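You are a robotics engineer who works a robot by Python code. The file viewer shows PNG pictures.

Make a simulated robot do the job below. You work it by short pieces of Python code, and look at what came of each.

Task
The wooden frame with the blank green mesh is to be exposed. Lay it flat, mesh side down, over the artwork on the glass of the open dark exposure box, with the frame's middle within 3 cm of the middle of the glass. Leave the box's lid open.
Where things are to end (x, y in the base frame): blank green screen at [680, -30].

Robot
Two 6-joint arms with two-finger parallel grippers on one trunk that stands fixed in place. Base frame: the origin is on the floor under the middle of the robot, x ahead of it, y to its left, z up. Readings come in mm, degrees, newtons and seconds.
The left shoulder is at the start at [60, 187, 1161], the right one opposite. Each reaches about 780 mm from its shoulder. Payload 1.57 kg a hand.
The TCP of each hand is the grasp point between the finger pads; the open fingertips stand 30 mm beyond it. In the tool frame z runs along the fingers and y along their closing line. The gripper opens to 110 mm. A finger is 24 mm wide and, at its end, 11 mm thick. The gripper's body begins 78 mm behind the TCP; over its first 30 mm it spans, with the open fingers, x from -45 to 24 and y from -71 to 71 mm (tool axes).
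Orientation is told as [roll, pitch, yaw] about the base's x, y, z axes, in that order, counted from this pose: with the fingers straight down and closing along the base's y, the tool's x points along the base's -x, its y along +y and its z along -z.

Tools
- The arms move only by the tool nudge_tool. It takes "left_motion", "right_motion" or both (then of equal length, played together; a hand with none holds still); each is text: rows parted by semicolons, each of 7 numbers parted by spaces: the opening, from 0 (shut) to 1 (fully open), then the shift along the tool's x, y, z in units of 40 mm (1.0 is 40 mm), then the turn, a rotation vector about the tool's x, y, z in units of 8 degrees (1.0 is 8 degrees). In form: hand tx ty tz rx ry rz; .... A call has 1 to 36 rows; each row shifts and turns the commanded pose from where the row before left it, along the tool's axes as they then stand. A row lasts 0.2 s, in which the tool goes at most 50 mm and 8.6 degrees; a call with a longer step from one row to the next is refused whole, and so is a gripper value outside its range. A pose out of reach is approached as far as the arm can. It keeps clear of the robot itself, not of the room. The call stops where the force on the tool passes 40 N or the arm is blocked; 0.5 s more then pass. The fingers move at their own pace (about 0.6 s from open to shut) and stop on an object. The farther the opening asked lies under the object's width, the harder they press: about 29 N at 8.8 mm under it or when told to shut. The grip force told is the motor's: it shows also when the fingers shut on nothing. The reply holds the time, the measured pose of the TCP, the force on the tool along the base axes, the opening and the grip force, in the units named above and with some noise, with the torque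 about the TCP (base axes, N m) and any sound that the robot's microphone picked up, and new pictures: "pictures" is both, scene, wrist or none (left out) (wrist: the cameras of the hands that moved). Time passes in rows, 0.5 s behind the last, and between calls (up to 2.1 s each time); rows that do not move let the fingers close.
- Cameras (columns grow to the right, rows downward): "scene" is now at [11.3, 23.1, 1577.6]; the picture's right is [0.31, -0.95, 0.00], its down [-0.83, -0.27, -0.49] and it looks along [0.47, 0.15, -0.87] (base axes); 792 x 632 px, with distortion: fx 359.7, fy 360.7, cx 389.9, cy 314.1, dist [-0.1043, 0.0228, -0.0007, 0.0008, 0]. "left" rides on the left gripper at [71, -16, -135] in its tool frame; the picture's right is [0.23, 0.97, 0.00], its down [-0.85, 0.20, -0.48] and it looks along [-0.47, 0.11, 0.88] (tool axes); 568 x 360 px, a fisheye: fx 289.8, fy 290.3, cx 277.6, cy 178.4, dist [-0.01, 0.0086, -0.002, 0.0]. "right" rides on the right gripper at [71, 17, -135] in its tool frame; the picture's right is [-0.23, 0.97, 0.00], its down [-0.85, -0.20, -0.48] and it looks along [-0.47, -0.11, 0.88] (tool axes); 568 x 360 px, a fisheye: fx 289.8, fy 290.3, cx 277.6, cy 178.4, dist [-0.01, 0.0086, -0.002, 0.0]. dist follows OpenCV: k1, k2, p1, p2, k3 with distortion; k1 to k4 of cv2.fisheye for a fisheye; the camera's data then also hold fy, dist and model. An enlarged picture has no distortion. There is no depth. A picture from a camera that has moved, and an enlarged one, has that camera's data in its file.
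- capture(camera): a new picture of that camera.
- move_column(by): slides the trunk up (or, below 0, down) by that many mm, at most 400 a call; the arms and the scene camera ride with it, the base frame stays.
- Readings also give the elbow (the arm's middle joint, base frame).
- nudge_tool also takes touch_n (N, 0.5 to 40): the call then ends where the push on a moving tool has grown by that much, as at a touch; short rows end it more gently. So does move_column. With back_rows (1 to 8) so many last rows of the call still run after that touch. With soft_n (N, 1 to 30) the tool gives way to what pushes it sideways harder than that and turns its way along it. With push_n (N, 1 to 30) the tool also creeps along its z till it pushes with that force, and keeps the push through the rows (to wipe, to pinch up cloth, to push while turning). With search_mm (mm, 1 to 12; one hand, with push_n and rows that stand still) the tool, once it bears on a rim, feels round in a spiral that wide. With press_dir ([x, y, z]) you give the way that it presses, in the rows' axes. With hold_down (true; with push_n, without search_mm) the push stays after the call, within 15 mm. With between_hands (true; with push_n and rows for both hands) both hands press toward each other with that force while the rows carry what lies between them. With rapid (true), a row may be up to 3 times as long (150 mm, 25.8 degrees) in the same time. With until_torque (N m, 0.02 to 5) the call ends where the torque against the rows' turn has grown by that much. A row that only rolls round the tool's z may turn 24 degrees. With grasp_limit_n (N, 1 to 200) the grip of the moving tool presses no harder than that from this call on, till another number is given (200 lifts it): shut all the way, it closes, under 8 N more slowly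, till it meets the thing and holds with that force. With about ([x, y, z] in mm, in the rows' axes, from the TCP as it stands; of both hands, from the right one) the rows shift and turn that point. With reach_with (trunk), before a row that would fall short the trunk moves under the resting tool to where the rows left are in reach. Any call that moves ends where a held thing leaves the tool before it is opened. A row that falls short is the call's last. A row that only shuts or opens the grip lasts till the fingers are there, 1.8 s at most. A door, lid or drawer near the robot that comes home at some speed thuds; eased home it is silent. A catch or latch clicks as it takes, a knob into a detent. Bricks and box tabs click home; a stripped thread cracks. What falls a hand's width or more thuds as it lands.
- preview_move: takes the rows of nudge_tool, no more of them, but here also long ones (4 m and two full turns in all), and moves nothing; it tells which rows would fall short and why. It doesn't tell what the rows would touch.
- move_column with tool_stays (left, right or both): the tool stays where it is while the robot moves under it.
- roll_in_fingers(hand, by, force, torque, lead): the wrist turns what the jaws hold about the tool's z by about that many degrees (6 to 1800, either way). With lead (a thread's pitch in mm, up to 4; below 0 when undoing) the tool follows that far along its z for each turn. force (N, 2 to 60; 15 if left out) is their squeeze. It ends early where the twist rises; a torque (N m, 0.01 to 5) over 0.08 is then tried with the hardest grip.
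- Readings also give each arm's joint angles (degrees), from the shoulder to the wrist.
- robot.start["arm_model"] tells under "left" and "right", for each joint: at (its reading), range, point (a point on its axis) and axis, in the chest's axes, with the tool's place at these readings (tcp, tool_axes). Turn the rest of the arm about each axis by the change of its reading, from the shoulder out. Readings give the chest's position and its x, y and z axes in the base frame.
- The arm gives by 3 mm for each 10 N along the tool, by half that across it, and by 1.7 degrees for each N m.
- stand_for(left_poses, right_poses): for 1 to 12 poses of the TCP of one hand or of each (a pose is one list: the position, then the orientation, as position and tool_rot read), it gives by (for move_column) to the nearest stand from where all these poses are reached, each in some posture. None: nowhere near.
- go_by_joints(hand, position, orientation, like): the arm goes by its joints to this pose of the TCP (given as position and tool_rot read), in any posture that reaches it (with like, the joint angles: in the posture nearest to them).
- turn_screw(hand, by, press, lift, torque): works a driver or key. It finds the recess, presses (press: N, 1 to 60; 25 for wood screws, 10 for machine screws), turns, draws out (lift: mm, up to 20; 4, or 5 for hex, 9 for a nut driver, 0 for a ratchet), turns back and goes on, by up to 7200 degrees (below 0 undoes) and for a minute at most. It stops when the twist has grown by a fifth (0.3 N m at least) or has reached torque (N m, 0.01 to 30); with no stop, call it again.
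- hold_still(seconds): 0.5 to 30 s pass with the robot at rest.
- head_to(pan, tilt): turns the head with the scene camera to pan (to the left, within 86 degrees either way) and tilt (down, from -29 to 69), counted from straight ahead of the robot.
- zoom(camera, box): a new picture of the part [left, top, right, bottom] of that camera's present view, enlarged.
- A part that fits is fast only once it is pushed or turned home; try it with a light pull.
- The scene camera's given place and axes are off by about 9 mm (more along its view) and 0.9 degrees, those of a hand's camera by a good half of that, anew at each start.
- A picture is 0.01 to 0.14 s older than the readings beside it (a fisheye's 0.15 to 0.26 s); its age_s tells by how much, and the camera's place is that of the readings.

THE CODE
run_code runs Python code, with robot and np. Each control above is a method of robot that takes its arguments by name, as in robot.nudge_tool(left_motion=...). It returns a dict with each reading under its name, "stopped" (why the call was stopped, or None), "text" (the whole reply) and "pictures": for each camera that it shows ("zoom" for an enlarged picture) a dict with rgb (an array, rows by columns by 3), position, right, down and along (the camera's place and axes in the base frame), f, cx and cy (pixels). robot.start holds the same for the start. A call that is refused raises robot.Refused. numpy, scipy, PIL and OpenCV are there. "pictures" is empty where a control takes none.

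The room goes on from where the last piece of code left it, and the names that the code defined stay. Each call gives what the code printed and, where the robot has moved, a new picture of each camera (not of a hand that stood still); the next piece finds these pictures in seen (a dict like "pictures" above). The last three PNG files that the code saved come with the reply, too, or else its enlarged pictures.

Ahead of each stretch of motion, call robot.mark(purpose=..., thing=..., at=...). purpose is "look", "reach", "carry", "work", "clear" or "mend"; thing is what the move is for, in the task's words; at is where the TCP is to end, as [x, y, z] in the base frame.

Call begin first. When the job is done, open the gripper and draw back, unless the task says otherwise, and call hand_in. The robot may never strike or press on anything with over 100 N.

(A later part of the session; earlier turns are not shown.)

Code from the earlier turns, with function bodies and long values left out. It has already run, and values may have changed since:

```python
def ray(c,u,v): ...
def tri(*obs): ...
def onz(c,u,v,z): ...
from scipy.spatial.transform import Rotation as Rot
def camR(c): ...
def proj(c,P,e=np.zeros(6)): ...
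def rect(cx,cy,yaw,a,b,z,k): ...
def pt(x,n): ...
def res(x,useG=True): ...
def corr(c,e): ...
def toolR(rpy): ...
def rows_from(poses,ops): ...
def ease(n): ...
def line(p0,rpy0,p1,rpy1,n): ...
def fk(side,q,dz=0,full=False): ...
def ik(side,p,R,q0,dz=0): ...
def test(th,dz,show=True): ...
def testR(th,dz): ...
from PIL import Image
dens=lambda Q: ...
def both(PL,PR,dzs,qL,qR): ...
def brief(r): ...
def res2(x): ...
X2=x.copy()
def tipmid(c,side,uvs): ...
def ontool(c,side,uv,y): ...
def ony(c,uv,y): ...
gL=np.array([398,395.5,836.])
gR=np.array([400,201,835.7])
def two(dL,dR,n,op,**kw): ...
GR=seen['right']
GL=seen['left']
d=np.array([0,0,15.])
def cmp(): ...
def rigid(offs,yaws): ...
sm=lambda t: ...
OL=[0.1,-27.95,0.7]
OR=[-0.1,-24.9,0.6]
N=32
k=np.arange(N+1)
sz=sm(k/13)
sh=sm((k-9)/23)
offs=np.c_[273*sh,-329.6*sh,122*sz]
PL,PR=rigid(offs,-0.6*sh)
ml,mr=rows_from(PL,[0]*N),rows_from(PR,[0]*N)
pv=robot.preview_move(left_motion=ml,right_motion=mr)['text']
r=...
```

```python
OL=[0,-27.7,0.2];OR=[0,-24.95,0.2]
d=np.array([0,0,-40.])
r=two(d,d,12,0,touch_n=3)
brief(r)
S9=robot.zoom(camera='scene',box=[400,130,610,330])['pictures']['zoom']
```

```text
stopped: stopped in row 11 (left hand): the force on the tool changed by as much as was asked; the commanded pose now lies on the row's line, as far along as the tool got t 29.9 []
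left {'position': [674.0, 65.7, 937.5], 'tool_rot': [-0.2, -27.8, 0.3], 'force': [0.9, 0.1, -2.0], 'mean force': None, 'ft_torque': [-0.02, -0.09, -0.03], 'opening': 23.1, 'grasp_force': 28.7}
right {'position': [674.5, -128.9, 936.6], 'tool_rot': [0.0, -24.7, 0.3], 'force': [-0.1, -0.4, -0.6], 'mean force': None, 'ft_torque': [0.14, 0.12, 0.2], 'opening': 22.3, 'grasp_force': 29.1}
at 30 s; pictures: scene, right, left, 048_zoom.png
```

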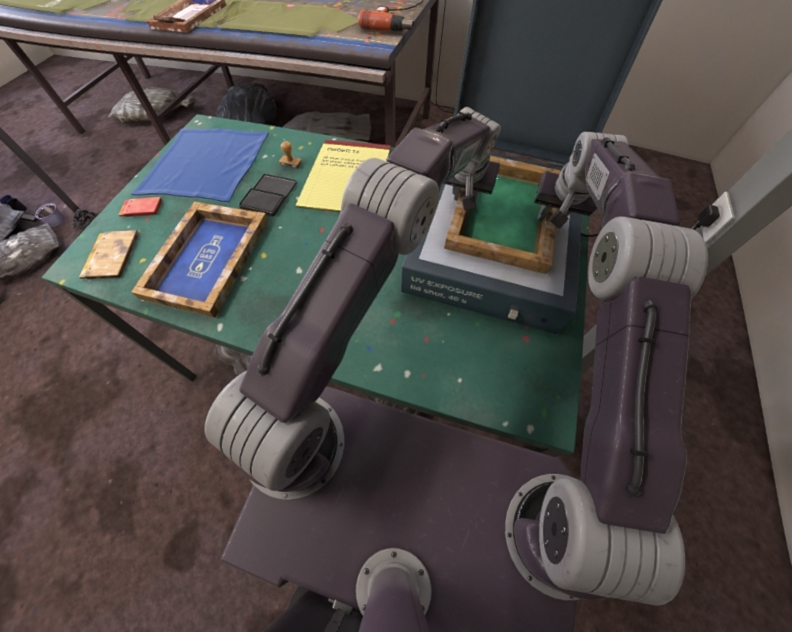

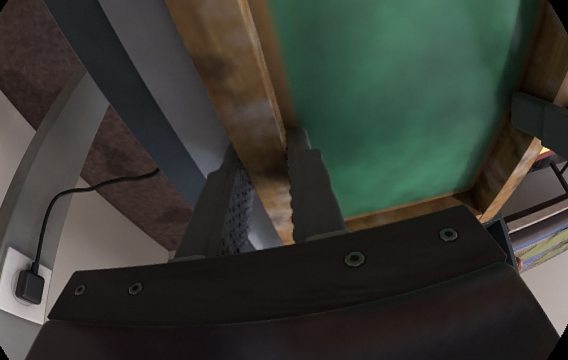

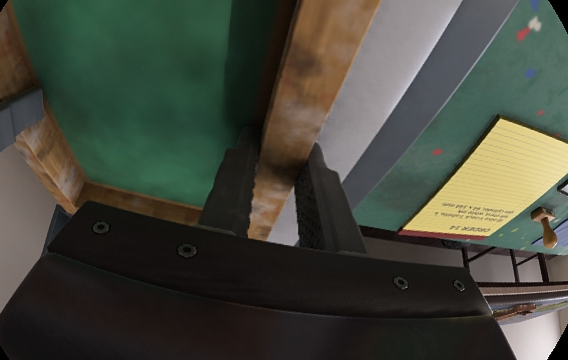

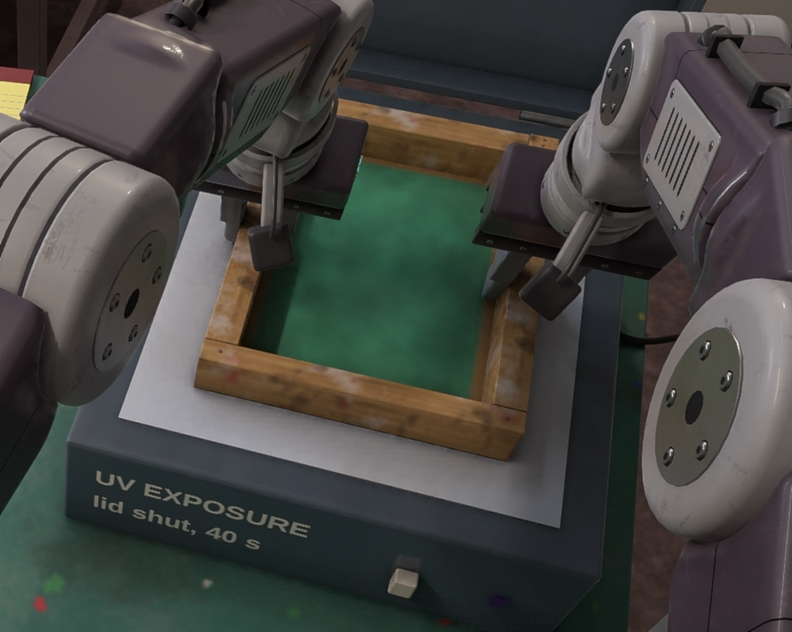

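```python
S9c=corr(S9,X2[:6])
g=[onz(S9c,119,416,902),onz(S9c,559,527,902)];f=[onz(S9c,195,386,902),onz(S9c,511,461,902)]
print(g,f)
off=(f[0]+f[1])/2+[151.6,0,0]-((g[0]+g[1])/2+[190,0,0]);print('offset',off)
if np.linalg.norm(off)<12:
    a=np.array(r['left_position']);b=np.array(r['right_position'])
    N=17;k=np.arange(N+1);su=sm((k-3)/10);sb=sm((k-5)/12)
    PL=[(a+[-150*v,40*v,125*u],toolR(OL)) for u,v in zip(su,sb)]
    PR=[(b+[-150*v,-40*v,125*u],toolR(OR)) for u,v in zip(su,sb)]
    ml,mr=rows_from(PL,[.5]*N),rows_from(PR,[.5]*N)
    pv=robot.preview_move(left_motion=ml,right_motion=mr)['text'];print(pv)
    if 'every row is in reach' in pv:
        robot.mark(purpose='clear',thing='wooden frame with the blank green mesh',at=PR[-1][0].tolist())
        r=robot.nudge_tool(left_motion=ml,right_motion=mr);brief(r)
        S10=robot.zoom(camera='scene',box=[400,130,610,330])['pictures']['zoom']
```

```text
[array([487.1, 117.1, 902. ]), array([ 486.5, -183. ,  902. ])] [array([529.6,  72.8, 902. ]), array([ 531.2, -147.8,  902. ])]
offset [ 5.2  -4.55  0.  ]
every row is in reach
stopped: None t 34.9 []
left {'position': [521.5, 106.6, 1062.9], 'tool_rot': [0.1, -28.2, 0.2], 'force': [-0.5, -0.8, -0.1], 'mean force': None, 'ft_torque': [-0.01, 0.03, -0.01], 'opening': 55.3, 'grasp_force': 0.1}
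right {'position': [524.1, -168.1, 1063.0], 'tool_rot': [0.0, -24.7, 0.3], 'force': [0.0, -0.8, 0.0], 'mean force': None, 'ft_torque': [0.01, -0.03, -0.01], 'opening': 55.3, 'grasp_force': 0.1}
at 35 s; pictures: scene, right, left, 052_zoom.png
```

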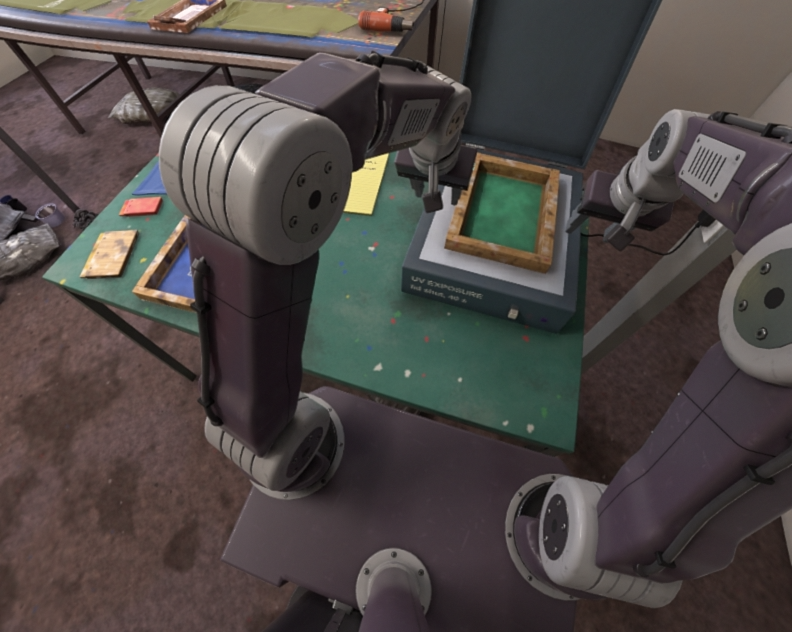

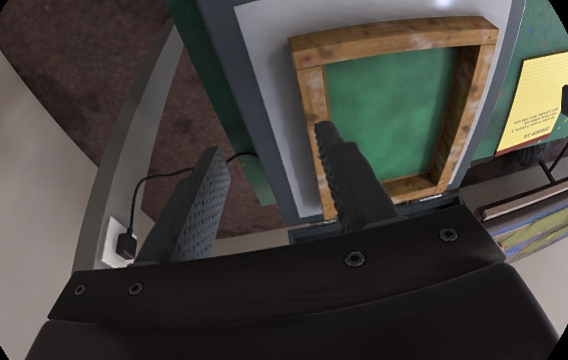

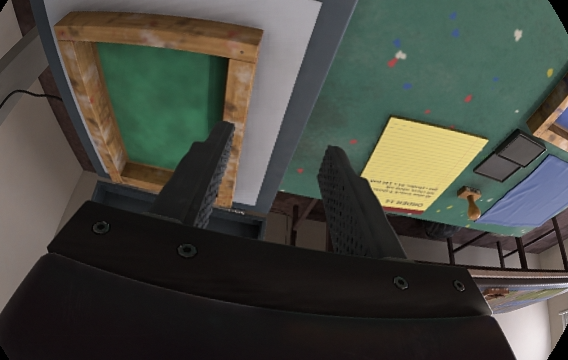

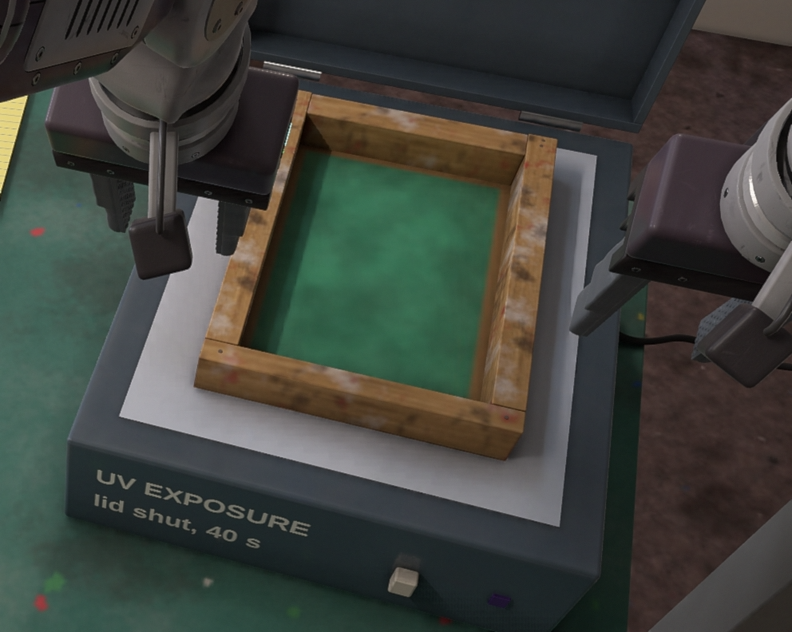

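```python
c=corr(S10,X2[:6])
gm=(onz(c,120,415,902)+onz(c,596,156,902))/2
fm=(onz(c,198,359,932)+onz(c,557,139,932))/2
print(gm,fm,np.linalg.norm((fm-gm)[:2]))
```

```text
[677.05 -33.5  902.  ] [681.3 -34.2 932. ] 4.307261310856355
at 35 s; pictures: none, as the robot has not moved
```

Request:
hand_in()

```text
Handed in.
```

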